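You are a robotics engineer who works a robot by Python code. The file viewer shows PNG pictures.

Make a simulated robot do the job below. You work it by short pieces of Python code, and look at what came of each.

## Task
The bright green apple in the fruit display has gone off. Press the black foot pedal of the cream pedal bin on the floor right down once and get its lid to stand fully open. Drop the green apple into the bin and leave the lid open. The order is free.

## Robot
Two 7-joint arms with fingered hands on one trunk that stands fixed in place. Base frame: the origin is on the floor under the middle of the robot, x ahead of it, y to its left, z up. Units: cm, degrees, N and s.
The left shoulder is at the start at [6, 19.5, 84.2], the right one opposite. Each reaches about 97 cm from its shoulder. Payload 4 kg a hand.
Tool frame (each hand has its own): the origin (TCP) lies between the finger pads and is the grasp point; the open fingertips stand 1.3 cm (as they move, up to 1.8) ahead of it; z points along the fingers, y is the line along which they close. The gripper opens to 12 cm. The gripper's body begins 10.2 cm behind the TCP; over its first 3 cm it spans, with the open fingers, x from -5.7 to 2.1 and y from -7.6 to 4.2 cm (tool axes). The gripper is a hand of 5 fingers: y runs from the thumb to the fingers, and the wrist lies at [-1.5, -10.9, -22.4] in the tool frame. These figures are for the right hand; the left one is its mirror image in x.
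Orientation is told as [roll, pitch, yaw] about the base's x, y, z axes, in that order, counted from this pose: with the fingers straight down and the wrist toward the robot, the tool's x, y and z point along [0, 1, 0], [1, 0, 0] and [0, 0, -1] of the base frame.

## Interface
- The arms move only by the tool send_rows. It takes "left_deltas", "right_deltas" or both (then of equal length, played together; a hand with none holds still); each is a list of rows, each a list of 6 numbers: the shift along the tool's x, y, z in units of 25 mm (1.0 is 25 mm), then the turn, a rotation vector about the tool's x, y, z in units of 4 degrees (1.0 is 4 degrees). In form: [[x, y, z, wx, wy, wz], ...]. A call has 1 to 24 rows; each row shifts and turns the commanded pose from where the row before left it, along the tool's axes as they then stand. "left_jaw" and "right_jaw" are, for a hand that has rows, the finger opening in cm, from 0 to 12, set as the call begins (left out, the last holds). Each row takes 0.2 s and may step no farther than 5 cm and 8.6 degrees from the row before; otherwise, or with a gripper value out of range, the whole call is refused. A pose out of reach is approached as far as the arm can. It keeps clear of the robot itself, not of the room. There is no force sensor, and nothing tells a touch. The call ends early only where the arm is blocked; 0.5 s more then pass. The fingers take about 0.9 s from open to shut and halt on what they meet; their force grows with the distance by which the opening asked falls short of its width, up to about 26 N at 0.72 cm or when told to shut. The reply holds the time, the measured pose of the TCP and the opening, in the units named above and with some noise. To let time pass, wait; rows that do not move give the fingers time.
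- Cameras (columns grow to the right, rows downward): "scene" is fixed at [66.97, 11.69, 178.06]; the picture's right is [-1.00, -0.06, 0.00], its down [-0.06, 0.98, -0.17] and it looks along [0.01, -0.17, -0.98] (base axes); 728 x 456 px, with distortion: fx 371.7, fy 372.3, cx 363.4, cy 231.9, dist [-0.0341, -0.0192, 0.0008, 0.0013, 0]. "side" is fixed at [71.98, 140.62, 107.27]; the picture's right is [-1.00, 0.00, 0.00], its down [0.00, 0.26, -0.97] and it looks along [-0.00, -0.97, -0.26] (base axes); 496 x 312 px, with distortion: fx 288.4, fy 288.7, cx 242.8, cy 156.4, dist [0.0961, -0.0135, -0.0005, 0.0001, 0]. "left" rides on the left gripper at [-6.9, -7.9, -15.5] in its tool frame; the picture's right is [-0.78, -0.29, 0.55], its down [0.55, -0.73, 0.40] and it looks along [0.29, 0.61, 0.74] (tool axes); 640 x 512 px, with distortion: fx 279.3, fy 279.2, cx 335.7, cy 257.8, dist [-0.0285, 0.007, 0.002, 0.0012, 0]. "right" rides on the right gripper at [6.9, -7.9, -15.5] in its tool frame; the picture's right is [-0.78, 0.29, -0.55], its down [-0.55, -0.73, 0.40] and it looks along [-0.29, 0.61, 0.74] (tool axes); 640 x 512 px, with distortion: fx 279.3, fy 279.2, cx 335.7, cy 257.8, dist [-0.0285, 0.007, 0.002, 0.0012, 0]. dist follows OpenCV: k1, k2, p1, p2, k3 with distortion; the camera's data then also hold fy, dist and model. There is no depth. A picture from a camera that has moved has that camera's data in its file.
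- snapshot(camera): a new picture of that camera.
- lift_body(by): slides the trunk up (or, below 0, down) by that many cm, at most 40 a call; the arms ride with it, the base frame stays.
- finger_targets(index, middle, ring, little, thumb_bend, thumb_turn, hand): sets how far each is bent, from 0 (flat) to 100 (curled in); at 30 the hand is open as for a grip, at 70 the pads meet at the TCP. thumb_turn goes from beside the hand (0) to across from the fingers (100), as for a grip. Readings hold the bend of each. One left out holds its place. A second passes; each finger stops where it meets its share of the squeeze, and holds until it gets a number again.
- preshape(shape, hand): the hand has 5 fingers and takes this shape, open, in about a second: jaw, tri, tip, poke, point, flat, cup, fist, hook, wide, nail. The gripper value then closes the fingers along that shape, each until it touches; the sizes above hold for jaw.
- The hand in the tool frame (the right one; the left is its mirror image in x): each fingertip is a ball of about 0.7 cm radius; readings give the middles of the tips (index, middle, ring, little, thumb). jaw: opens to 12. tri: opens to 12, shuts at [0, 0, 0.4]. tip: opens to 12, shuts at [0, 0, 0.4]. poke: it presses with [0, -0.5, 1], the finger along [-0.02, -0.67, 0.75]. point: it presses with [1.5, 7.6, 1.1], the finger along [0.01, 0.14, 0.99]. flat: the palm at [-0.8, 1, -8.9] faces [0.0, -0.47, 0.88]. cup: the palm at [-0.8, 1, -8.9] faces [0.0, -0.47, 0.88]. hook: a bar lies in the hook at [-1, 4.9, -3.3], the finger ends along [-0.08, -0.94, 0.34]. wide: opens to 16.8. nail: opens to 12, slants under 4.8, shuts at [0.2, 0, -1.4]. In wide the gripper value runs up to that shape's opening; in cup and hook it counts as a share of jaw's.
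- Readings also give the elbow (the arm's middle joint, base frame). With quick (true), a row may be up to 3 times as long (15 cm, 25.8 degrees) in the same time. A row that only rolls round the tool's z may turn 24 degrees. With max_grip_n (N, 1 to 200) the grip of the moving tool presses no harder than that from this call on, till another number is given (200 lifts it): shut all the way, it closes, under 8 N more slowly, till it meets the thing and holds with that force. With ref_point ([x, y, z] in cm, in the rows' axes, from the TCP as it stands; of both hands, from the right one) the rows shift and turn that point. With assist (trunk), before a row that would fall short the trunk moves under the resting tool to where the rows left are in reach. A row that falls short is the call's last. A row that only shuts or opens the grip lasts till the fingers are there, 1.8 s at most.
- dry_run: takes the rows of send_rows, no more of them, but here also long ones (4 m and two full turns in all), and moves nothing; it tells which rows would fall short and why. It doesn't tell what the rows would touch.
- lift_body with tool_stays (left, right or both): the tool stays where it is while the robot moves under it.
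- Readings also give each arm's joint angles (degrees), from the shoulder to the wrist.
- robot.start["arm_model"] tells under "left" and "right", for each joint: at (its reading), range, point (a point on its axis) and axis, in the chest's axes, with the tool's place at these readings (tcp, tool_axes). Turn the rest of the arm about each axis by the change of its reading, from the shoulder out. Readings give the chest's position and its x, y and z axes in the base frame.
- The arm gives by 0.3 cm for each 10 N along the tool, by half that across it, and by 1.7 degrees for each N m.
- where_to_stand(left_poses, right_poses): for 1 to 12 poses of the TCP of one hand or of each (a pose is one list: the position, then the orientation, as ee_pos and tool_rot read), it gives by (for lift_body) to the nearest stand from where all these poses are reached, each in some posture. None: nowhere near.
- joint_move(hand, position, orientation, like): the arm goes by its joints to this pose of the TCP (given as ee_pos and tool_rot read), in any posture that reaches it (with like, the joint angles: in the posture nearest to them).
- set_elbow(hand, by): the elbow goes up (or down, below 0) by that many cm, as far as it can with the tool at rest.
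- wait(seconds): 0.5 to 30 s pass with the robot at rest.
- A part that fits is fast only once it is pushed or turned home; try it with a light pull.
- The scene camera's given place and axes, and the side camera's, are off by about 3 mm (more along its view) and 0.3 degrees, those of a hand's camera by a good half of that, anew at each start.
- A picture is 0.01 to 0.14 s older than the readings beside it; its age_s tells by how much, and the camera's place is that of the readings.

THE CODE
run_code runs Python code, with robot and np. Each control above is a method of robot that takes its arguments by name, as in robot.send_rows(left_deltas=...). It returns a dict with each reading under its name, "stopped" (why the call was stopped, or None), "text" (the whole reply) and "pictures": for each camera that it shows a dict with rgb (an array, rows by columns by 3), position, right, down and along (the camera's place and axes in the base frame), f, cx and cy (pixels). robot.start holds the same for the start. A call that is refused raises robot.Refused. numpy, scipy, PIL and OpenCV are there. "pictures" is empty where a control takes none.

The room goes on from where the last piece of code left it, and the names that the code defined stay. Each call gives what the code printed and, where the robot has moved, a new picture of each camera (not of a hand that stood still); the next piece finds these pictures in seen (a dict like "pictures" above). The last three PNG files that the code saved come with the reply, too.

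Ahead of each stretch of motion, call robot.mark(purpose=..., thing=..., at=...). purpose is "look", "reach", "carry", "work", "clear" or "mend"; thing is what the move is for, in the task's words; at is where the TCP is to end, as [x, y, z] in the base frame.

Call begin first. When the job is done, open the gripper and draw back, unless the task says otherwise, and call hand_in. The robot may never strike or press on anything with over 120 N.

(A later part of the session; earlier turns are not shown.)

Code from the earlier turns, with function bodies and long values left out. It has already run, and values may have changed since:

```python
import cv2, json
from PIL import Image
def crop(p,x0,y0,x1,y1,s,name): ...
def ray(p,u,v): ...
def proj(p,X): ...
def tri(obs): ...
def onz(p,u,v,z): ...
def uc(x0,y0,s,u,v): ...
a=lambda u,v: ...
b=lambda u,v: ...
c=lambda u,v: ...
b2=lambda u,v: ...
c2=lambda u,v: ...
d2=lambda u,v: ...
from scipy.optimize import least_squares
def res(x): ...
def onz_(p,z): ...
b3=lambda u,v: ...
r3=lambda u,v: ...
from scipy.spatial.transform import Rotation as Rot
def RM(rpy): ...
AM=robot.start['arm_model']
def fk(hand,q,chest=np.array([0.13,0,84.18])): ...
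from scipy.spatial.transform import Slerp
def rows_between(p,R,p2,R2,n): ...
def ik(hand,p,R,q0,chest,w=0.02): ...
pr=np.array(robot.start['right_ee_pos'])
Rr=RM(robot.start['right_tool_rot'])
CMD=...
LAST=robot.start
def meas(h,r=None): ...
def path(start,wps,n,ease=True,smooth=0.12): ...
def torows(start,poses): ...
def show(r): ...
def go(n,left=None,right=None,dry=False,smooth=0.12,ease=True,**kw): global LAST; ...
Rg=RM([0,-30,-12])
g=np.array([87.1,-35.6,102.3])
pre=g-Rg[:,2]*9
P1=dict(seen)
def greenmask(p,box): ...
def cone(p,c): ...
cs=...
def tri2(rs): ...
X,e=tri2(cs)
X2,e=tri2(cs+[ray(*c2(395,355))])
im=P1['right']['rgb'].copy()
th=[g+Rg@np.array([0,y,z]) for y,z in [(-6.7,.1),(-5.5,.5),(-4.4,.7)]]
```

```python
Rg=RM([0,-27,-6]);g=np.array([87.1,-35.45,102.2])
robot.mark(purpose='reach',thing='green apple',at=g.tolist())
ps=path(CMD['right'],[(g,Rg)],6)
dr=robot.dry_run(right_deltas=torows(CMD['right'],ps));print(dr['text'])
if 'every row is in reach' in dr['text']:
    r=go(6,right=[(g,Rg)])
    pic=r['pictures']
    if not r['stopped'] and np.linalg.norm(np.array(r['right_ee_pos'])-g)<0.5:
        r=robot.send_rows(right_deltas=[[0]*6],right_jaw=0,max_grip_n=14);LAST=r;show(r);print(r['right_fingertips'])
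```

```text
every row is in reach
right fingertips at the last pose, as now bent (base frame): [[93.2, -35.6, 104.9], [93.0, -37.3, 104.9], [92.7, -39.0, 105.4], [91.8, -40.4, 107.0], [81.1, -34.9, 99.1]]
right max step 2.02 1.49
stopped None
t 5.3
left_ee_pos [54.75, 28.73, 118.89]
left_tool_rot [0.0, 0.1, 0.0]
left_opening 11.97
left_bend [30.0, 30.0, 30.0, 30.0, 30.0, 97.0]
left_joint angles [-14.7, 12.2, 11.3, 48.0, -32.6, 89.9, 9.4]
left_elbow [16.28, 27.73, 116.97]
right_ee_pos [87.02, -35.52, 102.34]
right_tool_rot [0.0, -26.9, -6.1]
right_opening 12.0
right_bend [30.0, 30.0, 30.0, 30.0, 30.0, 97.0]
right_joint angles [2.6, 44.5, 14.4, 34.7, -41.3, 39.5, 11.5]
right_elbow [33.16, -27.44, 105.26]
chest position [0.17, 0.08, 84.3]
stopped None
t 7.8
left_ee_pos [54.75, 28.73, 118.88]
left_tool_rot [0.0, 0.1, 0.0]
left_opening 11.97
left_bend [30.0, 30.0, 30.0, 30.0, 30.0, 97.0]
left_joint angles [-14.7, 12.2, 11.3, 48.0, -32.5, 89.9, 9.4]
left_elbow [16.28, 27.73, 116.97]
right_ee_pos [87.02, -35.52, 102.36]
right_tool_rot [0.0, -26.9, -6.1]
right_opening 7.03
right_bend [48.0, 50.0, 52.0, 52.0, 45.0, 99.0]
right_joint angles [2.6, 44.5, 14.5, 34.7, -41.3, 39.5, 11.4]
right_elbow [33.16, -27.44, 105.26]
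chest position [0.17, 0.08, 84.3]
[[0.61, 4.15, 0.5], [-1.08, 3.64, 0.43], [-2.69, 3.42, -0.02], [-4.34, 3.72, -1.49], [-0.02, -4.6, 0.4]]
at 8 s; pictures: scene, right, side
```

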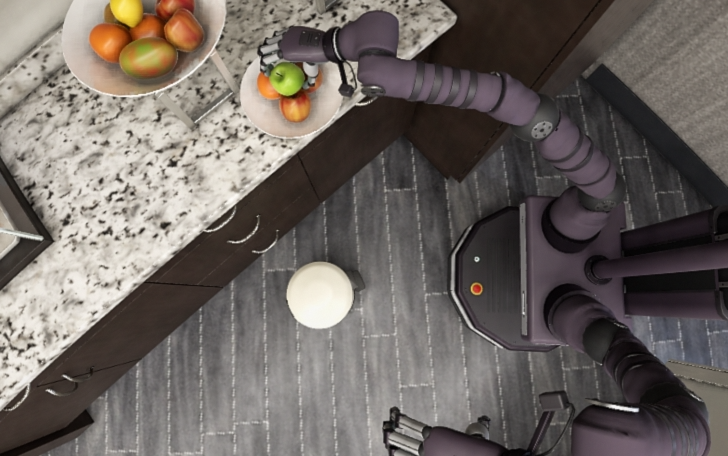

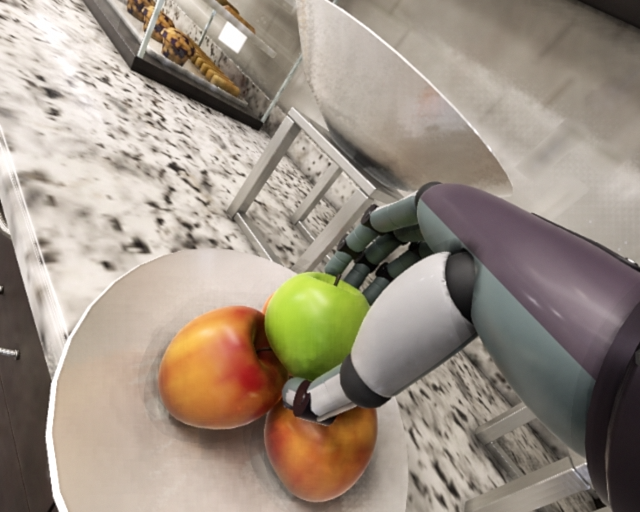

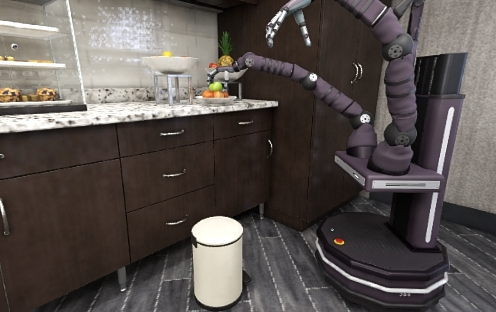

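```python
wp=[(g+np.array([-0.8,0.1,3.0]),RM([0,-29,-6])),(np.array([81,-33,111.]),RM([0,-32,-4]))]
robot.mark(purpose='carry',thing='green apple',at=wp[-1][0].tolist())
ps=path(CMD['right'],wp,7)
dr=robot.dry_run(right_deltas=torows(CMD['right'],ps));print(dr['text'])
if 'every row is in reach' in dr['text']:
    r=go(7,right=wp);print(r['right_fingertips'])
```

```text
every row is in reach
right fingertips at the last pose, as now bent (base frame): [[84.6, -32.7, 112.8], [84.2, -34.4, 112.6], [83.5, -36.0, 112.9], [82.9, -37.5, 114.3], [77.2, -32.8, 108.3]]
right max step 2.06 1.13
stopped None
t 9.7
left_ee_pos [54.75, 28.72, 118.88]
left_tool_rot [0.0, 0.1, 0.0]
left_opening 11.97
left_bend [30.0, 30.0, 30.0, 30.0, 30.0, 97.0]
left_joint angles [-14.7, 12.3, 11.3, 47.9, -32.6, 89.9, 9.4]
left_elbow [16.8, 27.62, 117.28]
right_ee_pos [80.56, -33.07, 110.98]
right_tool_rot [0.2, -31.8, -4.0]
right_opening 6.03
right_bend [48.0, 50.0, 55.0, 55.0, 49.0, 100.0]
right_joint angles [-1.7, 26.5, 8.6, 55.5, -40.2, 33.1, 17.2]
right_elbow [24.85, -28.32, 112.46]
chest position [0.15, 0.08, 84.29]
[[0.6, 3.93, 0.49], [-1.08, 3.64, 0.43], [-2.7, 3.0, -0.03], [-4.3, 3.27, -1.43], [0.14, -4.26, 0.36]]
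at 10 s; pictures: scene, right, side
```

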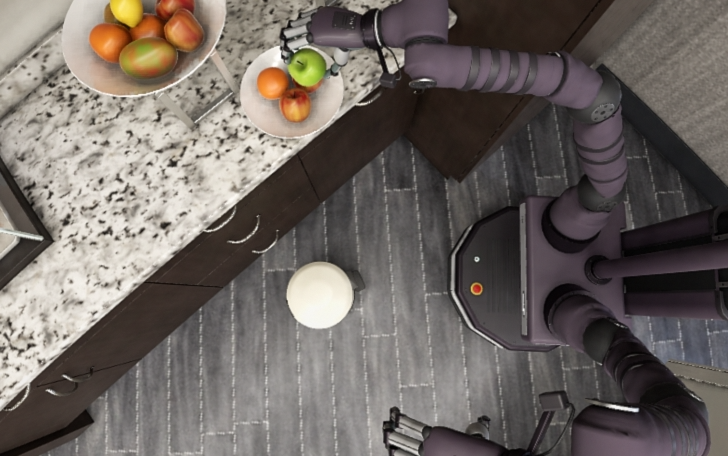

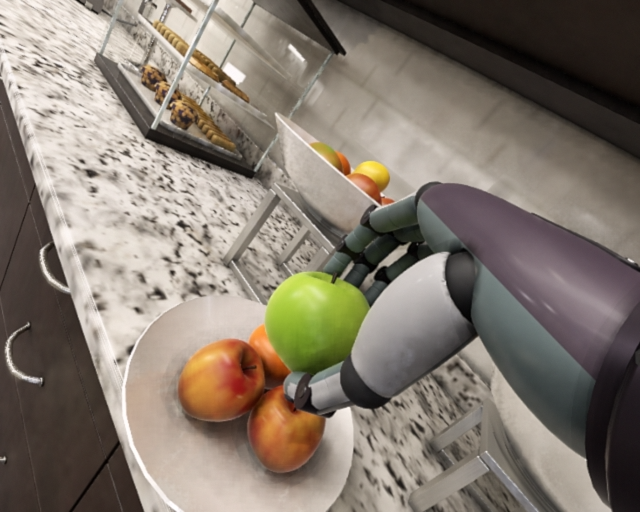

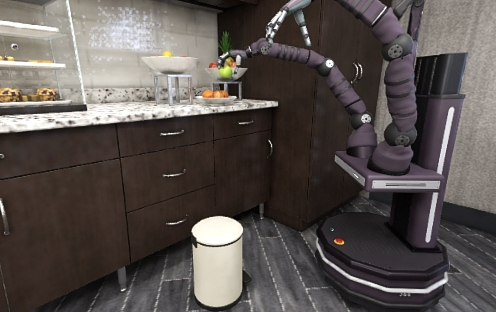

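```python
s1=robot.snapshot(camera='right');print(s1['right_opening'],s1['right_bend'],s1['right_fingertips'],s1['t'])
p=s1['pictures']['right']
crop(p,240,220,420,430,4,'a.png')
crop(seen['scene'],260,10,370,110,8,'b.png')
X,e=tri2([cone(seen['scene'],greenmask(seen['scene'],(280,40,335,95))),cone(seen['side'],greenmask(seen['side'],(215,62,238,82)))])
pm,Rm=meas('right');print(X,e,Rm.T@(X-pm))
ch=np.array([.13,0,84.18-26.4])
for pitch in [-10,-20,-30,-40]:
  for yaw in [-10,0,10,20,28]:
    q,e=ik('left',np.array([70.3,4.4,1.5]),RM([0,pitch,yaw]),np.array([-15,70,0,50,0,0,0.]),ch)
    print(pitch,yaw,q.round(0),round(e,2),fk('left',q,ch)[2][[3,5]].round(0).tolist())
```

```text
Traceback (most recent call last):
  File "code11", line 2, in <module>
    s1=robot.snapshot(camera='right');print(s1['right_opening'],s1['right_bend'],s1['right_fingertips'],s1['t'])
                                            ~~^^^^^^^^^^^^^^^^^
KeyError: 'right_opening'
at 10 s; pictures: none, as the robot has not moved
```

```python
print(s1.keys())
p=s1['pictures']['right']
crop(p,240,220,420,430,4,'a.png')
sc=robot.snapshot(camera='scene')['pictures']['scene'];sd=robot.snapshot(camera='side')['pictures']['side']
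crop(sc,260,10,370,110,8,'b.png')
X,e=tri2([cone(sc,greenmask(sc,(280,40,335,95))),cone(sd,greenmask(sd,(215,62,238,82)))])
pm,Rm=meas('right');print(X,e,Rm.T@(X-pm))
ch=np.array([.13,0,84.18-26.4])
for pitch in [-10,-20,-30,-40]:
  for yaw in [-10,0,10,20,28]:
    q,e=ik('left',np.array([70.3,4.4,1.5]),RM([0,pitch,yaw]),np.array([-15,70,0,50,0,0,0.]),ch)
    print(pitch,yaw,q.round(0),round(e,2),fk('left',q,ch)[2][[3,5]].round(0).tolist())
```

```text
dict_keys(['stopped', 'text', 'taken', 'pictures'])
[ 81.14951416 -33.24822045 110.6718846 ] [np.float64(0.23175368068577984), np.float64(0.23175368068581292)] [-0.13868172  0.348006    0.57782677]
-10 -10 [-17.  97. -17.  65.  18. -24. -12.] 0.0 [[39.0, 8.0, 53.0], [56.0, 8.0, 22.0]]
-10 0 [-22. 100. -24.  60.  42. -21. -18.] 0.0 [[38.0, 5.0, 53.0], [56.0, 6.0, 22.0]]
-10 10 [-11.  97.  -6.  56.  58. -30. -49.] 0.0 [[40.0, 11.0, 53.0], [56.0, 3.0, 22.0]]
-10 20 [ -5.  98.   6.  52.  61. -41. -59.] 0.0 [[40.0, 13.0, 51.0], [56.0, 1.0, 22.0]]
-10 28 [ -3. 101.  14.  48.  62. -49. -62.] 0.0 [[40.0, 14.0, 49.0], [57.0, -1.0, 22.0]]
-20 -10 [-12.  97. -11.  69.  11. -40. -14.] 0.0 [[40.0, 11.0, 52.0], [53.0, 9.0, 19.0]]
-20 0 [-15.  99. -12.  65.  29. -40. -20.] 0.0 [[39.0, 8.0, 52.0], [52.0, 6.0, 19.0]]
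-20 10 [-14. 100.  -7.  60.  44. -43. -32.] 0.0 [[39.0, 9.0, 51.0], [52.0, 3.0, 19.0]]
-20 20 [-10. 101.   2.  54.  51. -49. -43.] 0.0 [[39.0, 10.0, 50.0], [53.0, -0.0, 19.0]]
-20 28 [ -7. 104.   9.  49.  54. -56. -49.] 0.0 [[39.0, 11.0, 48.0], [54.0, -3.0, 19.0]]
-30 -10 [ -9. 101. -10.  70.   6. -55. -13.] 0.0 [[40.0, 11.0, 50.0], [50.0, 9.0, 15.0]]
-30 0 [-13. 103.  -9.  66.  22. -55. -17.] 0.0 [[39.0, 9.0, 50.0], [50.0, 6.0, 15.0]]
-30 10 [-13. 104.  -6.  60.  35. -56. -25.] 0.0 [[38.0, 8.0, 49.0], [50.0, 2.0, 15.0]]
-30 20 [-12. 106.   1.  53.  43. -60. -35.] 0.0 [[38.0, 9.0, 47.0], [50.0, -1.0, 15.0]]
-30 28 [-10. 109.   8.  46.  47. -64. -42.] 0.0 [[38.0, 9.0, 46.0], [51.0, -4.0, 15.0]]
-40 -10 [ -7. 106. -10.  67.   3. -67. -11.] 0.0 [[39.0, 11.0, 46.0], [48.0, 10.0, 12.0]]
-40 0 [-11. 108.  -8.  62.  17. -67. -16.] 0.0 [[38.0, 9.0, 46.0], [48.0, 6.0, 12.0]]
-40 10 [-12. 110.  -4.  56.  29. -67. -23.] 0.0 [[37.0, 8.0, 45.0], [48.0, 2.0, 12.0]]
-40 20 [-11. 113.   2.  48.  36. -70. -32.] 0.0 [[36.0, 8.0, 44.0], [48.0, -2.0, 12.0]]
-40 28 [-10. 116.   9.  39.  39. -73. -39.] 0.0 [[35.0, 7.0, 42.0], [50.0, -5.0, 12.0]]
at 10 s; pictures: a.png, b.png
```

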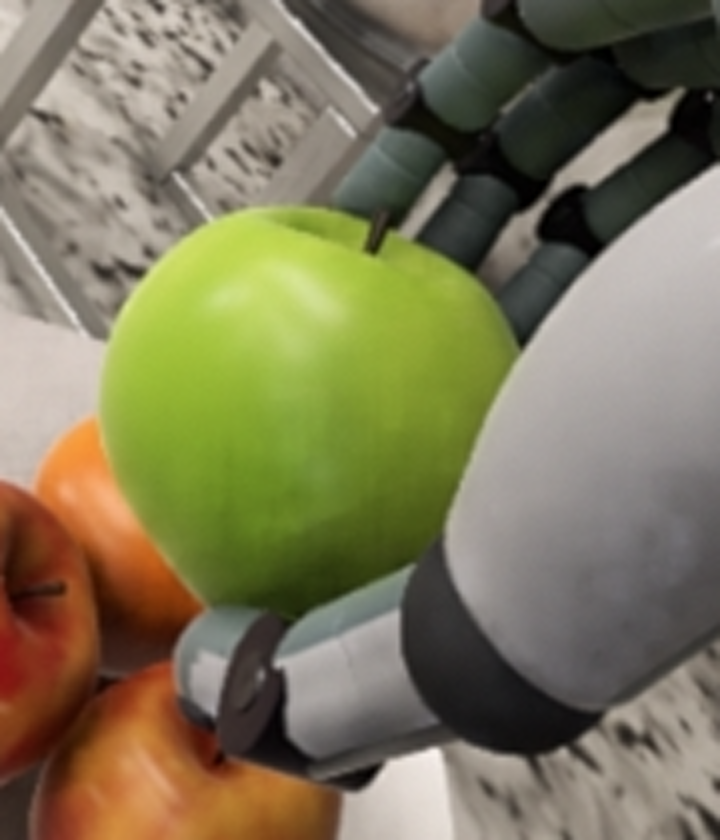

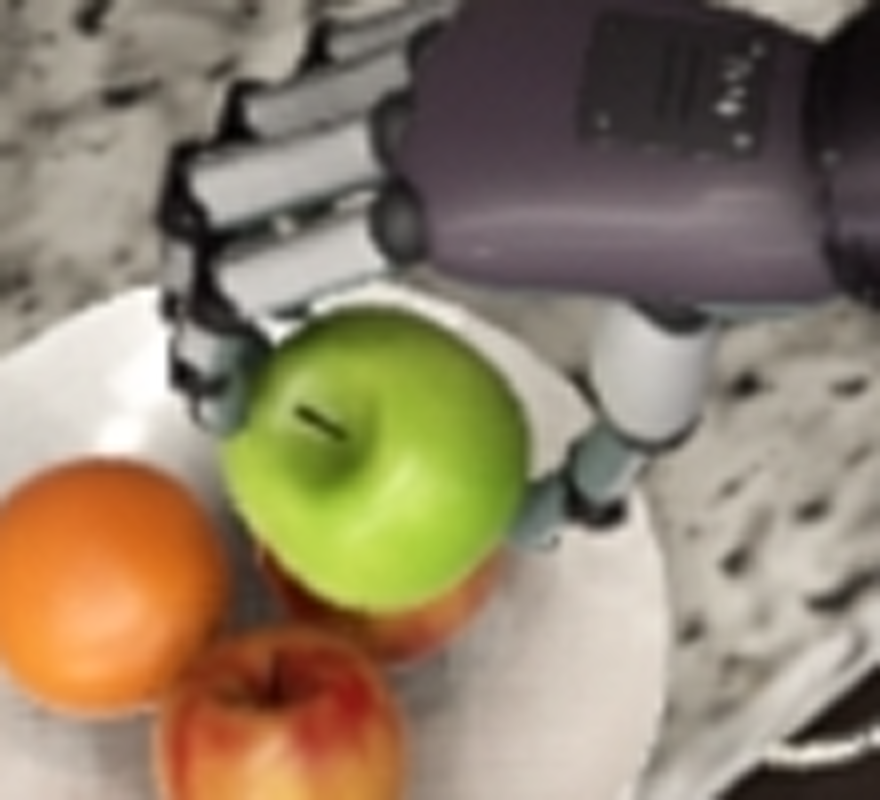

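```python
Rp=RM([0,-27,10])
wl=[(np.array([62,20,78.]),RM([0,-18,0])),(np.array([63,4,41.]),Rp)]
wr=[(np.array([70,-20,109.]),RM([0,-32,4])),(np.array([67,-11,86.]),RM([0,-30,14]))]
go(21,left=wl,right=wr,dry=True,smooth=0.2)
ch=np.array([.13,0,84.2])
ql=np.array(LAST['left_joint angles']);qr=np.array(LAST['right_joint angles'])
for (pl,Rl),(pr_,Rr_) in list(zip(path(CMD['left'],wl,21,True,.2),path(CMD['right'],wr,21,True,.2)))[::2]:
    ql,e1=ik('left',pl,Rl,ql,ch);qr,e2=ik('right',pr_,Rr_,qr,ch)
    print(pl.round(0),ql.round(0),fk('left',ql,ch)[2][3].round(0),'|',pr_.round(0),qr.round(0),round(e1+e2,1))
```

```text
left max step 4.24 1.8
right max step 2.16 1.01
every row is in reach
left fingertips at the last pose, as now bent (base frame): [[69.1, 4.6, 43.7], [68.8, 6.2, 43.7], [68.3, 7.9, 44.2], [67.4, 9.2, 45.8], [57.1, 3.1, 37.9]]
right fingertips at the last pose, as now bent (base frame): [[70.2, -9.6, 87.6], [70.5, -11.3, 87.5], [70.0, -13.1, 87.6], [69.9, -14.7, 89.1], [63.4, -11.8, 83.6]]
[ 55.  28. 117.] [-14.   9.  10.  58. -31.  83.  12.] [ 14.  29. 117.] | [ 80. -32. 111.] [ -3.  26.   8.  58. -41.  32.  19.] 0.0
[ 56.  27. 109.] [-12.   1.   8.  82. -31.  64.  18.] [ 10.  30. 118.] | [ 78. -29. 110.] [ -6.  19.   4.  70. -44.  28.  25.] 0.0
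[ 58.  25. 101.] [-10.  -3.   7. 101. -37.  46.  26.] [  8.  31. 118.] | [ 75. -26. 110.] [-10.  14.   2.  80. -49.  24.  32.] 0.0
[59. 23. 93.] [ -7.  -2.   6. 117. -54.  28.  44.] [  8.  31. 118.] | [ 73. -23. 109.] [-14.  10.  -0.  89. -56.  21.  40.] 0.0
[61. 21. 85.] [   0.    2.    3.  129. -107.   15.   93.] [ 11.  31. 117.] | [ 71. -20. 107.] [-16.   7.  -2.  98. -66.  18.  50.] 0.0
[61. 19. 77.] [  19.   13.   16.  131. -152.   23.  133.] [ 17.  33. 115.] | [ 70. -18. 104.] [-17.   6.  -4. 105. -80.  14.  64.] 0.0
[62. 16. 69.] [  18.   26.   16.  132. -160.   40.  140.] [ 24.  34. 111.] | [ 69. -17. 100.] [ -11.    5.   -2.  111. -106.    9.   89.] 0.0
[62. 13. 61.] [  15.   41.   13.  130. -164.   55.  145.] [ 31.  33. 105.] | [ 68. -15.  96.] [   8.    7.   13.  113. -138.    8.  117.] 0.0
[63.  9. 53.] [  -5.   54.   -7.  124. -164.   61.  163.] [ 37.  23. 102.] | [ 68. -13.  92.] [  21.   10.   26.  115. -155.   10.  131.] 0.1
[63.  6. 45.] [  -6.   69.   -6.  115. -161.   69.  166.] [40. 19. 94.] | [ 67. -12.  88.] [  26.   14.   32.  117. -164.   14.  136.] 0.0
[63.  4. 41.] [  -7.   78.   -6.  108. -158.   72.  167.] [41. 17. 89.] | [ 67. -11.  86.] [  31.   18.   38.  119. -164.   18.  133.] 0.0
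at 10 s; pictures: scene, side
```

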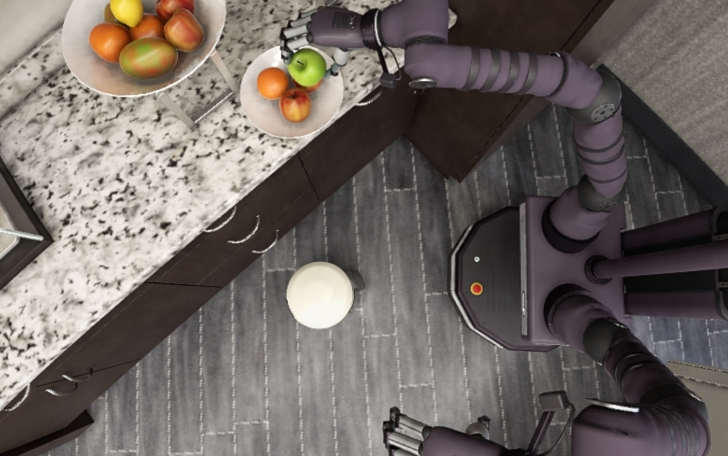

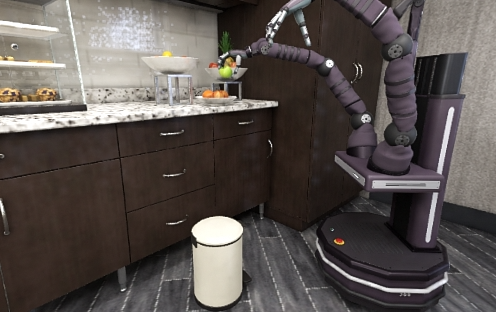

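```python
Rp=RM([0,-27,8])
chl=np.array([.13,0,84.2-24])
qp,e=ik('left',np.array([70.3,4.4,1.5]),Rp,np.array([-10,100,-3,60,30,-50,-25.]),chl);print(qp.round(0),e,fk('left',qp,chl)[2][3])
qa,e=ik('left',np.array([63,3.5,42.]),Rp,qp,ch);print(qa.round(0),e,fk('left',qa,ch)[2][3])
q0=np.array(LAST['left_joint angles'])
for t in np.linspace(0,1,9):
    pp,RR,J=fk('left',q0+(qa-q0)*t,ch);print(pp.round(0),J[3].round(0),J[5].round(0))
wr=[(np.array([71,-22,109.]),RM([0,-26,4])),(np.array([67,-14,90.]),RM([0,-12,12]))]
qr=np.array(LAST['right_joint angles'])
for pr_,Rr_ in path(CMD['right'],wr,11,True,.2):
    qr,e2=ik('right',pr_,Rr_,qr,ch);print(pr_.round(0),qr.round(0))
for t in np.linspace(0,1,5)[1:]:
    qr,e2=ik('right',np.array([67,-14,66.])*(1-t)+t*np.array([83,11,38.]),RM([0,-12,12+10*t]),qr,chl);print(qr.round(0),round(e2,2),fk('right',qr,chl)[2][[3,5]].round(0).tolist())
```

```text
[-10. 106.  -3.  57.  31. -52. -28.] 0.00015036717721102704 [38.35391814  9.73438737 49.54594986]
[-19.  78.  -1.  99.  37. -65. -23.] 0.0006208113041941307 [39.25643004  9.78618544 91.72793305]
[ 54.  29. 119.] [ 17.  28. 117.] [ 44.  30. 141.]
[ 65.  19. 111.] [ 21.  26. 116.] [ 53.  24. 133.]
[ 72.   9. 102.] [ 25.  24. 114.] [ 60.  18. 122.]
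[77.  0. 92.] [ 29.  22. 111.] [ 64.  13. 110.]
[78. -6. 81.] [ 32.  19. 108.] [65.  8. 97.]
[78. -8. 70.] [ 35.  17. 104.] [63.  5. 85.]
[76. -8. 59.] [ 37.  14. 101.] [58.  3. 74.]
[70. -3. 49.] [38. 12. 96.] [51.  2. 64.]
[63.  3. 42.] [39. 10. 92.] [43.  2. 57.]
[ 80. -32. 111.] [ -3.  25.   8.  60. -41.  32.  19.]
[ 78. -29. 110.] [ -5.  21.   7.  67. -42.  31.  21.]
[ 75. -27. 110.] [ -7.  16.   6.  74. -43.  31.  24.]
[ 73. -24. 109.] [ -9.  13.   6.  81. -44.  30.  26.]
[ 71. -22. 107.] [-10.  11.   6.  86. -45.  30.  28.]
[ 70. -20. 104.] [-11.  10.   6.  91. -46.  29.  29.]
[ 69. -19. 101.] [-12.  10.   6.  95. -47.  28.  31.]
[ 69. -17.  97.] [-12.  11.   5.  99. -48.  26.  33.]
[ 68. -16.  94.] [-13.  12.   4. 102. -49.  25.  35.]
[ 67. -15.  91.] [-13.  13.   4. 105. -50.  23.  36.]
[ 67. -14.  90.] [-13.  14.   4. 106. -51.  23.  37.]
[-25.  26. -10. 104. -63.  12.  52.] 0.0 [[23.0, -23.0, 91.0], [57.0, -13.0, 79.0]]
[-20.  39.  -7.  97. -95.   8.  82.] 0.01 [[30.0, -20.0, 86.0], [61.0, -7.0, 72.0]]
[ -17.   54.   -2.   84. -104.    9.   89.] 0.0 [[35.0, -17.0, 80.0], [65.0, -2.0, 65.0]]
[-16.  72.   6.  64. -89.  14.  68.] 0.0 [[39.0, -13.0, 71.0], [69.0, 4.0, 58.0]]
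at 10 s; pictures: none, as the robot has not moved
```

```python
for tgt,rp in [([60,14,44.],[0,-24,0]),([61,10,44.],[0,-24,-3]),([60,18,44.],[0,-24,3])]:
    qa,e=ik('left',np.array(tgt),RM(rp),np.array([-14,75,0,100,5,-55,0.]),ch);print(tgt,qa.round(0),round(e,2))
    for t in np.linspace(0,1,7):
        pp,RR,J=fk('left',q0+(qa-q0)*t,ch);print('   ',pp.round(0),J[3].round(0),J[5].round(0))
```

```text
[60, 14, 44.0] [-15.  69. -12. 116.  15. -64.  -9.] 0.0
    [ 54.  29. 119.] [ 17.  28. 117.] [ 44.  30. 141.]
    [ 68.  19. 107.] [ 22.  26. 115.] [ 56.  24. 129.]
    [75. 10. 93.] [ 27.  24. 113.] [ 63.  18. 113.]
    [77.  4. 78.] [ 31.  22. 109.] [64. 15. 96.]
    [75.  3. 63.] [ 34.  19. 105.] [60. 13. 81.]
    [69.  7. 51.] [ 37.  17. 101.] [52. 13. 68.]
    [60. 14. 44.] [39. 15. 96.] [41. 16. 60.]
[61, 10, 44.0] [-18.  70. -10. 113.  17. -61. -11.] 0.0
    [ 54.  29. 119.] [ 17.  28. 117.] [ 44.  30. 141.]
    [ 67.  18. 108.] [ 22.  26. 115.] [ 56.  23. 129.]
    [75.  9. 93.] [ 27.  23. 113.] [ 62.  17. 113.]
    [77.  2. 78.] [ 31.  21. 109.] [64. 13. 97.]
    [75. -0. 64.] [ 34.  18. 105.] [60. 11. 81.]
    [69.  3. 52.] [ 37.  16. 101.] [52. 11. 69.]
    [61. 10. 44.] [39. 13. 96.] [42. 12. 60.]
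[60, 18, 44.0] [-12.  68. -14. 117.  14. -64.  -8.] 0.0
    [ 54.  29. 119.] [ 17.  28. 117.] [ 44.  30. 141.]
    [ 68.  20. 107.] [ 22.  26. 115.] [ 56.  24. 129.]
    [75. 12. 93.] [ 27.  24. 113.] [ 63.  20. 113.]
    [77.  7. 77.] [ 31.  22. 109.] [64. 17. 96.]
    [75.  7. 63.] [ 34.  21. 105.] [60. 16. 80.]
    [69. 11. 51.] [ 37.  19. 101.] [52. 16. 68.]
    [60. 18. 44.] [39. 17. 96.] [41. 19. 60.]
at 10 s; pictures: none, as the robot has not moved
```

```python
wr=[(np.array([71,-23,109.]),RM([0,-27,3])),(np.array([67,-16,92.]),RM([0,-15,10]))]
robot.mark(purpose='carry',thing='green apple',at=wr[-1][0].tolist())
r=go(11,right=wr,smooth=0.2);print(r['right_fingertips'])
if not r['stopped'] and r['right_opening']>5:
    robot.mark(purpose='reach',thing='black foot pedal',at=[60,14,44])
    r=robot.preshape(shape='poke',hand='left');print(r['left_fingertips'],r['left_bend'])
    r=robot.joint_move(hand='left',position=[60,14,44],orientation=[0,-24,0],like=[-15,69,-12,116,15,-64,-9]);LAST=r;show(r)
    CMD['left']=(np.array([60,14,44.]),RM([0,-24,0]))
```

```text
right max step 3.48 2.57
stopped None
t 12.5
left_ee_pos [54.75, 28.76, 118.87]
left_tool_rot [0.0, 0.1, 0.0]
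left_opening 11.97
left_bend [30.0, 30.0, 30.0, 30.0, 30.0, 97.0]
left_joint angles [-14.6, 12.3, 11.3, 47.9, -32.5, 89.9, 9.4]
left_elbow [16.77, 27.57, 117.25]
right_ee_pos [66.79, -16.17, 91.96]
right_tool_rot [0.0, -14.7, 9.9]
right_opening 6.01
right_bend [48.0, 50.0, 55.0, 55.0, 49.0, 99.0]
right_joint angles [-14.6, 10.4, 0.8, 107.2, -52.6, 21.2, 38.9]
right_elbow [15.36, -28.65, 117.26]
chest position [0.13, 0.1, 84.3]
[[0.6, 3.93, 0.49], [-1.08, 3.64, 0.43], [-2.7, 3.0, -0.03], [-4.3, 3.27, -1.43], [0.14, -4.26, 0.36]]
[[0.05, 0.76, 0.74], [0.94, -0.65, -5.0], [2.34, -1.13, -5.94], [3.72, -1.25, -6.51], [-1.07, 0.78, -4.39]] [68.0, 90.0, 91.0, 92.0, 100.0, 95.0]
stopped None
t 19.3
left_ee_pos [60.09, 13.95, 44.04]
left_tool_rot [-0.3, -23.8, 0.2]
left_opening 0.02
left_bend [71.0, 93.0, 95.0, 96.0, 100.0, 100.0]
left_joint angles [-15.1, 68.1, -11.8, 116.5, 15.1, -63.3, -9.2]
left_elbow [39.03, 15.15, 96.14]
right_ee_pos [66.82, -16.1, 91.96]
right_tool_rot [0.0, -14.7, 9.9]
right_opening 5.85
right_bend [49.0, 50.0, 55.0, 55.0, 49.0, 100.0]
right_joint angles [-11.5, 10.3, 4.3, 107.3, -53.8, 21.7, 39.7]
right_elbow [15.64, -28.9, 116.79]
chest position [0.16, 0.06, 84.32]
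at 19 s; pictures: scene, right, left, side
```

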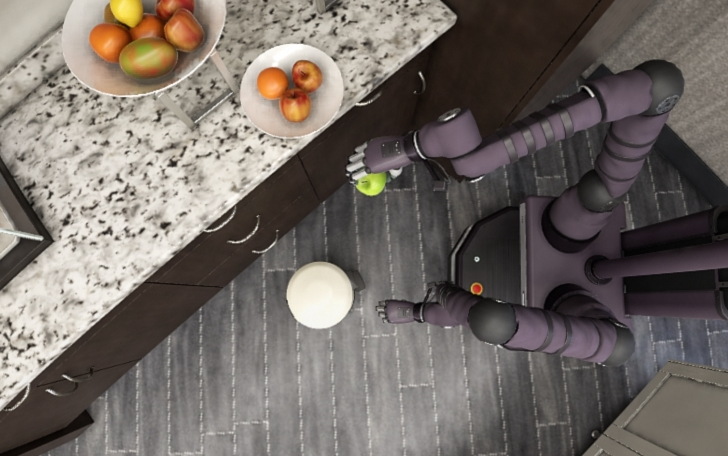

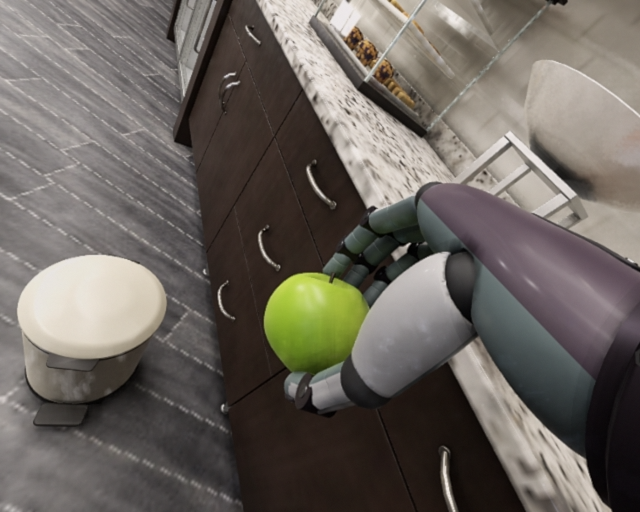

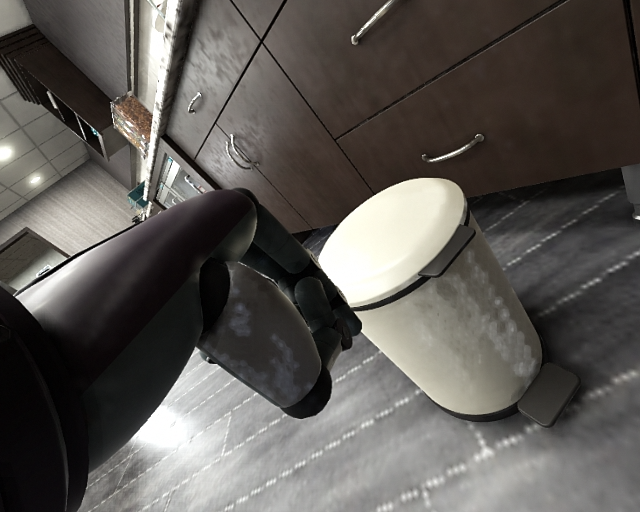

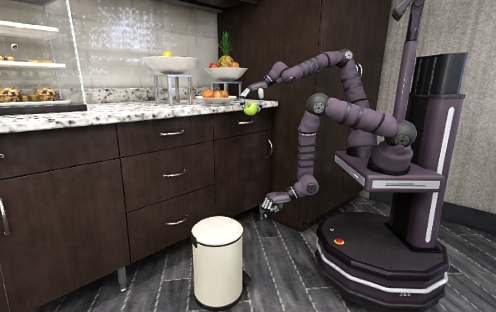

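```python
P2=dict(seen);print(LAST['left_fingertips'])
robot.mark(purpose='reach',thing='black foot pedal',at=[60,14,20])
r=robot.lift_body(by=-24);LAST=r;show(r);print(r['left_fingertips'],r['right_fingertips'])
CMD['left']=meas('left');CMD['right']=meas('right')
crop(P2['left'],490,335,610,445,8,'a.png')
```

```text
[[-0.16, 0.01, 0.55], [0.84, -0.66, -5.55], [2.39, -1.0, -6.58], [3.66, -1.13, -7.29], [-0.71, 0.39, -4.75]]
stopped None
t 22.7
left_ee_pos [59.93, 14.07, 20.15]
left_tool_rot [-0.2, -23.7, 0.3]
left_opening 0.02
left_bend [71.0, 93.0, 95.0, 96.0, 100.0, 100.0]
left_joint angles [-15.2, 68.1, -11.8, 116.6, 15.1, -63.4, -9.2]
left_elbow [39.25, 15.07, 72.43]
right_ee_pos [66.82, -16.25, 68.21]
right_tool_rot [0.0, -14.7, 9.9]
right_opening 5.85
right_bend [49.0, 50.0, 55.0, 55.0, 49.0, 100.0]
right_joint angles [-11.1, 10.3, 4.7, 107.3, -54.0, 21.7, 39.8]
right_elbow [15.83, -29.04, 93.13]
chest position [0.02, 0.01, 60.36]
[[-0.16, 0.01, 0.55], [0.84, -0.66, -5.55], [2.39, -1.0, -6.58], [3.66, -1.13, -7.29], [-0.71, 0.39, -4.75]] [[0.6, 3.93, 0.49], [-1.15, 3.74, 0.54], [-2.7, 3.0, -0.03], [-4.3, 3.27, -1.43], [0.06, -4.35, 0.5]]
at 23 s; pictures: scene, right, left, side, a.png
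```

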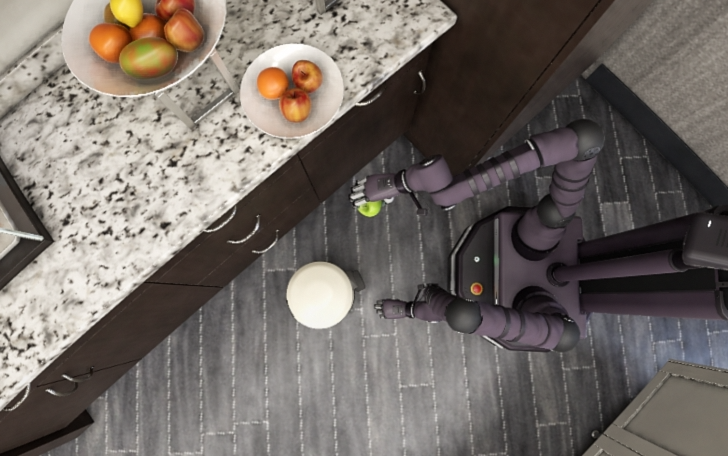

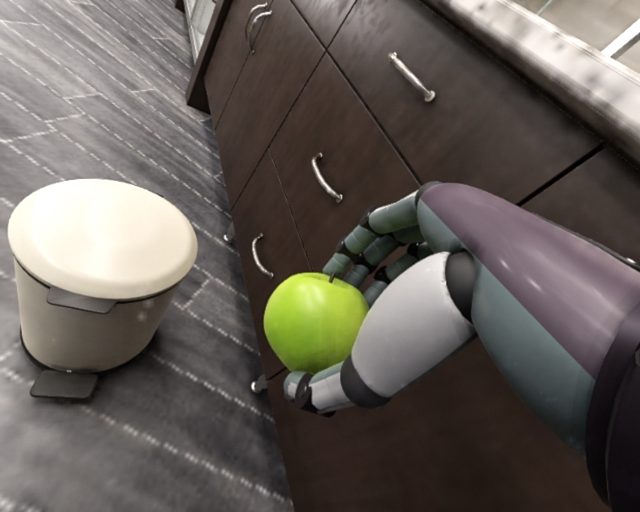

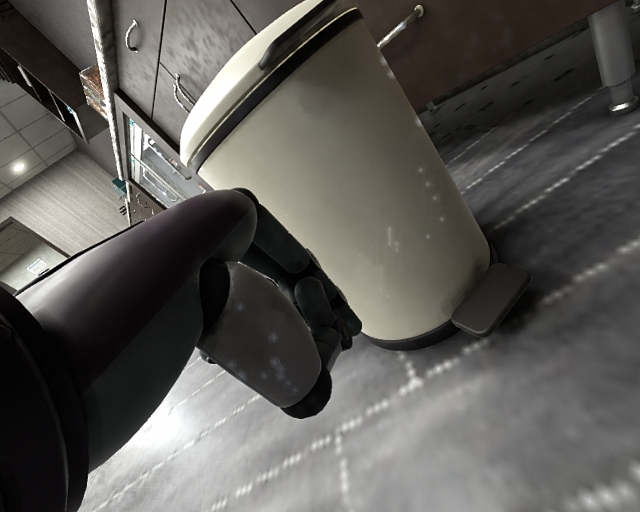

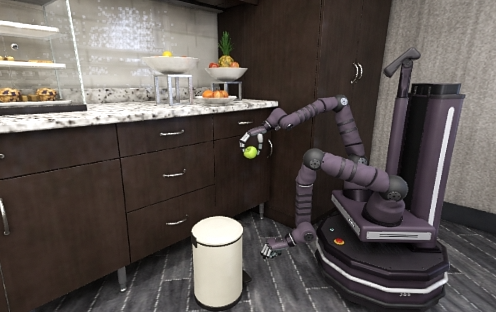

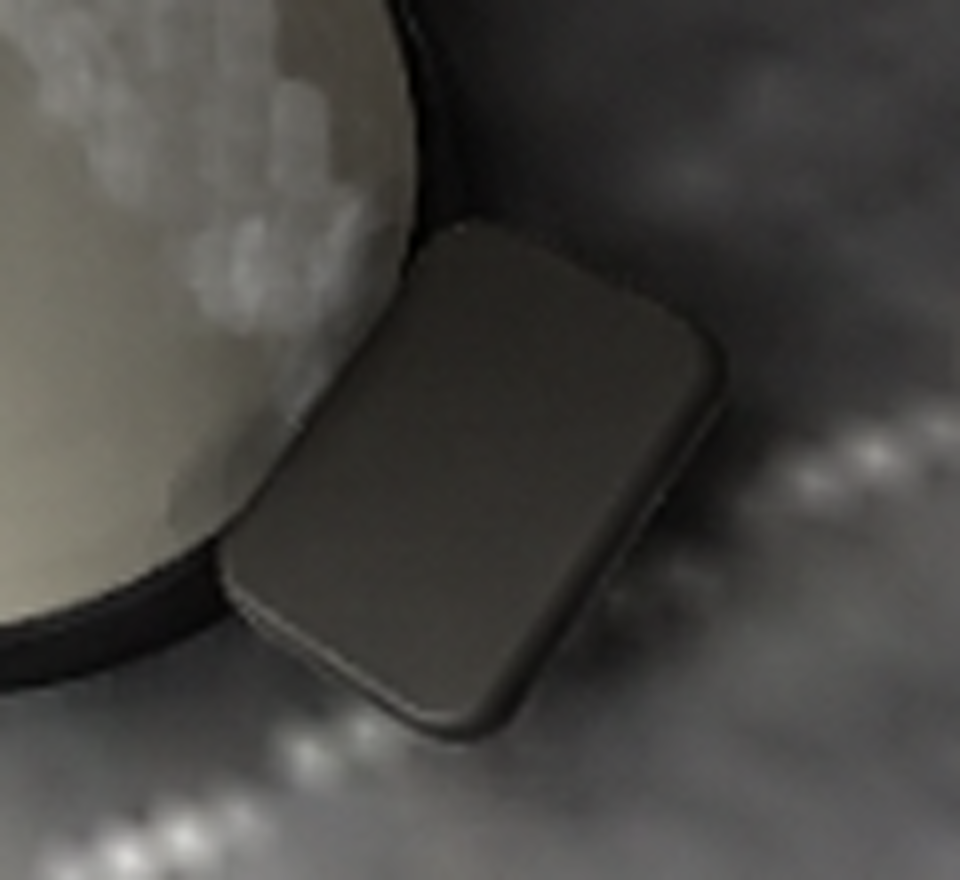

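```python
P3=dict(seen)
def cropg(p,x0,y0,x1,y1,s,name,gam=0.6):
    im=(255*(p['rgb'][y0:y1,x0:x1]/255.)**gam).astype(np.uint8)
    Image.fromarray(cv2.resize(im,None,fx=s,fy=s,interpolation=cv2.INTER_CUBIC)).save(name)
cropg(P3['left'],435,245,545,350,8,'a.png')
cropg(P3['right'],15,345,115,415,9,'b.png')
cropg(P3['left'],170,0,400,190,4,'c.png')
```

```text
at 23 s; pictures: a.png, b.png, c.png
```

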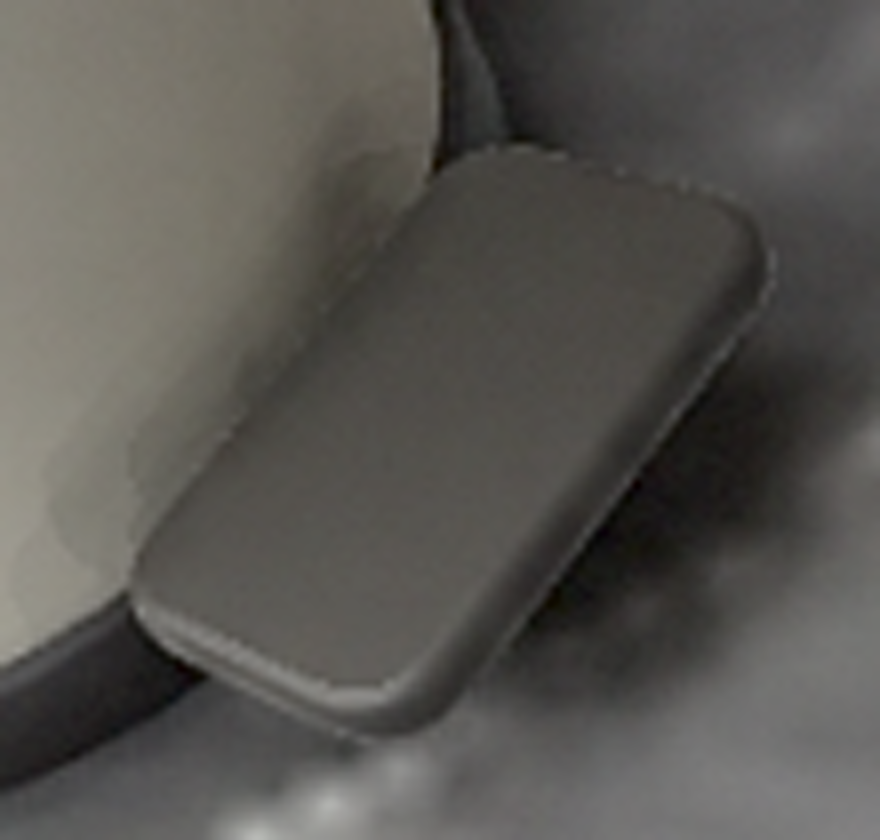

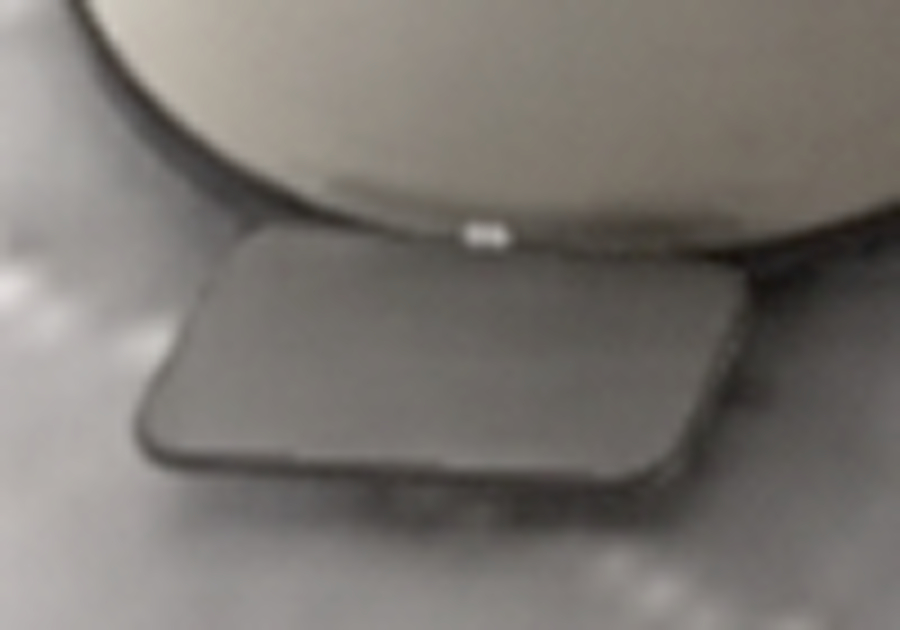

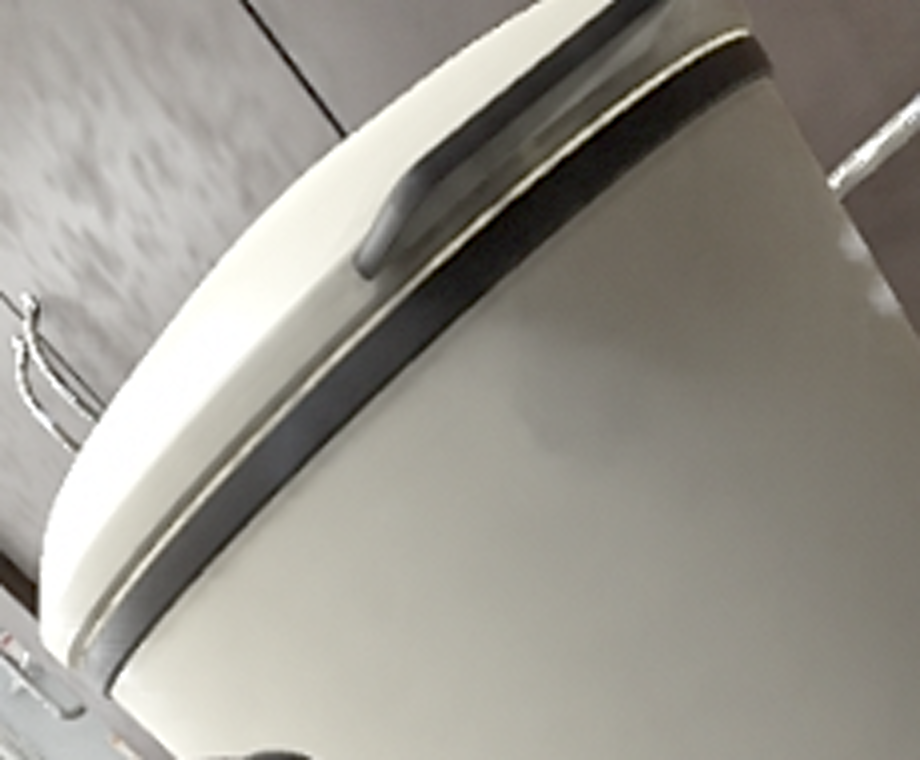

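```python
l3=lambda u,v:(P3['left'],*uc(435,245,8,u,v)); r4=lambda u,v:(P3['right'],*uc(15,345,9,u,v)); l2=lambda u,v:(P2['left'],*uc(490,335,8,u,v))
C=[]
for nm,o in [('FL',[l3(370,715),r4(120,452),l2(460,735)]),('FR',[l3(775,212),r4(655,478),l2(722,338)]),('BR',[l3(480,132),r4(755,265),l2(452,200)]),('BL',[l3(105,590),r4(255,222),l2(200,568)])]:
    X,e=tri(o);C.append(X);print(nm,X,e)
C=np.array(C);print(C.mean(0))
BC=np.array([84.0,11.9]);n=C.mean(0)[:2]-BC;print(np.linalg.norm(n),n/np.linalg.norm(n))
```

```text
FL [66.98  7.74  3.72] [0.08, 0.22, 0.3]
FR [71.24 -0.24  3.76] [0.21, 0.36, 0.24]
BR [75.53  1.82  3.67] [0.29, 0.37, 0.21]
BL [71.3  10.05  3.24] [0.09, 0.19, 0.27]
[71.2625  4.8425  3.5975]
14.562012652789447 [-0.87470738 -0.48465141]
at 23 s; pictures: none, as the robot has not moved
```

```python
Rp=RM([0,-31,12]);nn=n/np.linalg.norm(n)
tipT=np.array([-0.16,0.01,0.55])
cp=np.r_[BC+nn*15.15,3.7+0.7]   # tip-ball centre at first contact
tc=cp-Rp@tipT;print(tc)
hov=tc+[0,0,1.3]
wl=[(hov+[-2.2,0.8,4.0],RM([0,-30,10])),(hov,Rp)]
ps=path(CMD['left'],wl,9)
rows=torows(CMD['left'],ps)+rows_between(hov,Rp,tc-[0,0,3.5],Rp,4)
dr=robot.dry_run(left_deltas=rows);print(dr['text'])
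if 'every row is in reach' in dr['text']:
    robot.mark(purpose='reach',thing='black foot pedal',at=hov.tolist())
    r=go(9,left=wl);print(r['left_fingertips'])
    cropg(r['pictures']['left'] if 'left' in r['pictures'] else robot.snapshot(camera='left')['pictures']['left'],230,200,500,430,3.5,'a.png')
```

```text
[70.4294521   4.65335723  4.86629163]
every row is in reach
left fingertips at the last pose, as now bent (base frame): [[70.8, 4.6, 0.8], [67.0, 4.7, 5.7], [65.9, 6.1, 6.4], [65.2, 7.2, 6.9], [68.6, 3.5, 5.5]]
left max step 2.7 2.01
stopped None
t 25.0
left_ee_pos [70.5, 4.71, 6.01]
left_tool_rot [0.1, -31.2, 11.8]
left_opening 0.02
left_bend [71.0, 93.0, 95.0, 96.0, 100.0, 100.0]
left_joint angles [-13.8, 101.2, -4.1, 63.5, 36.1, -58.9, -26.3]
left_elbow [38.89, 8.65, 52.86]
right_ee_pos [66.82, -16.26, 67.98]
right_tool_rot [0.0, -14.7, 9.9]
right_opening 5.85
right_bend [49.0, 50.0, 55.0, 55.0, 49.0, 100.0]
right_joint angles [-11.1, 10.4, 4.6, 107.3, -54.1, 21.6, 39.9]
right_elbow [15.83, -29.04, 93.13]
chest position [0.03, -0.01, 60.37]
[[-0.16, 0.01, 0.55], [0.84, -0.66, -5.55], [2.39, -1.0, -6.58], [3.66, -1.13, -7.29], [-0.71, 0.39, -4.75]]
at 25 s; pictures: scene, left, side, a.png
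```

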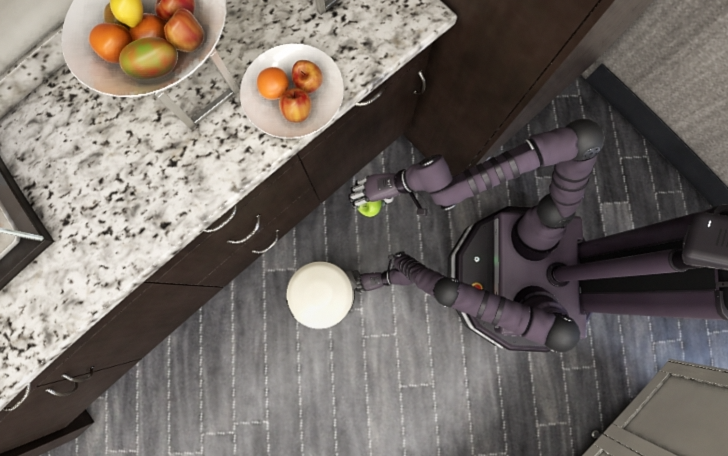

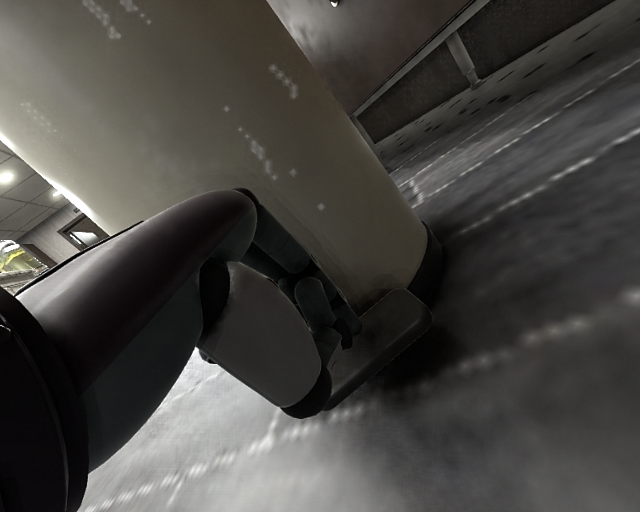

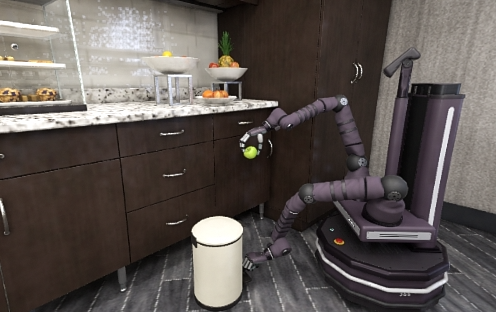

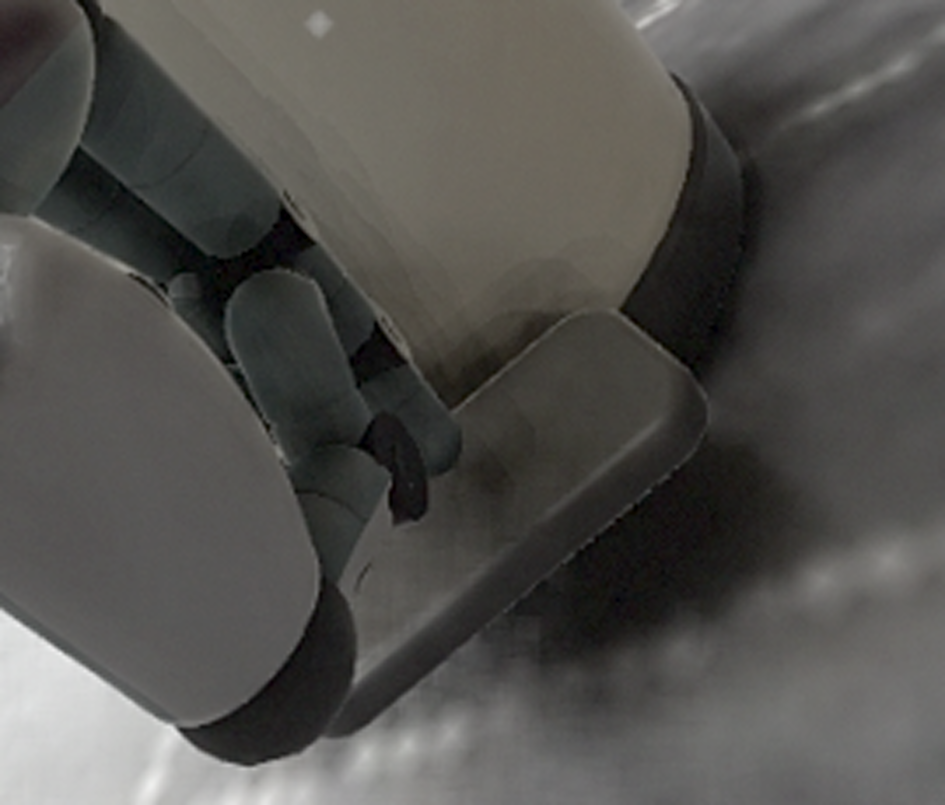

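```python
P4=dict(seen)
print((proj(P4['left'],np.r_[C,[cp-[0,0,.7]]])-[230,200])*3.5)
tgt=tc-[0,0,2.1]
robot.mark(purpose='work',thing='black foot pedal',at=tgt.tolist())
r=go(6,left=[(tgt,Rp)],ease=False);print(r['left_fingertips'],tgt)
pl=robot.snapshot(camera='left')['pictures']['left'];cropg(pl,230,200,500,430,3.5,'a.png')
prr=robot.snapshot(camera='right')['pictures']['right'];Image.fromarray(prr['rgb']).save('b.png')
sd=robot.snapshot(camera='side')['pictures']['side'];cropg(sd,160,150,310,312,6,'c.png',.8)
```

```text
[[317.82767113 709.551921  ]
 [703.41522321 386.2342268 ]
 [604.54320753 291.7722729 ]
 [302.01293847 562.86004058]
 [483.01977123 494.34748188]]
left max step 0.57 0.0
stopped None
t 26.8
left_ee_pos [70.55, 4.52, 3.16]
left_tool_rot [0.0, -31.6, 11.8]
left_opening 0.02
left_bend [71.0, 93.0, 95.0, 96.0, 100.0, 100.0]
left_joint angles [-12.2, 106.8, -4.0, 56.3, 35.2, -57.8, -27.1]
left_elbow [38.03, 8.53, 49.64]
right_ee_pos [66.83, -16.28, 67.95]
right_tool_rot [0.0, -14.7, 9.9]
right_opening 5.85
right_bend [49.0, 50.0, 55.0, 55.0, 49.0, 100.0]
right_joint angles [-11.1, 10.5, 4.6, 107.2, -54.1, 21.6, 39.9]
right_elbow [16.09, -29.13, 93.01]
chest position [0.0, -0.02, 60.35]
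[[-0.09, -0.14, 0.45], [0.84, -0.66, -5.55], [2.39, -1.0, -6.58], [3.66, -1.13, -7.29], [-0.71, 0.39, -4.75]] [70.4294521   4.65335723  2.76629163]
at 27 s; pictures: scene, left, side, a.png, b.png, c.png
```

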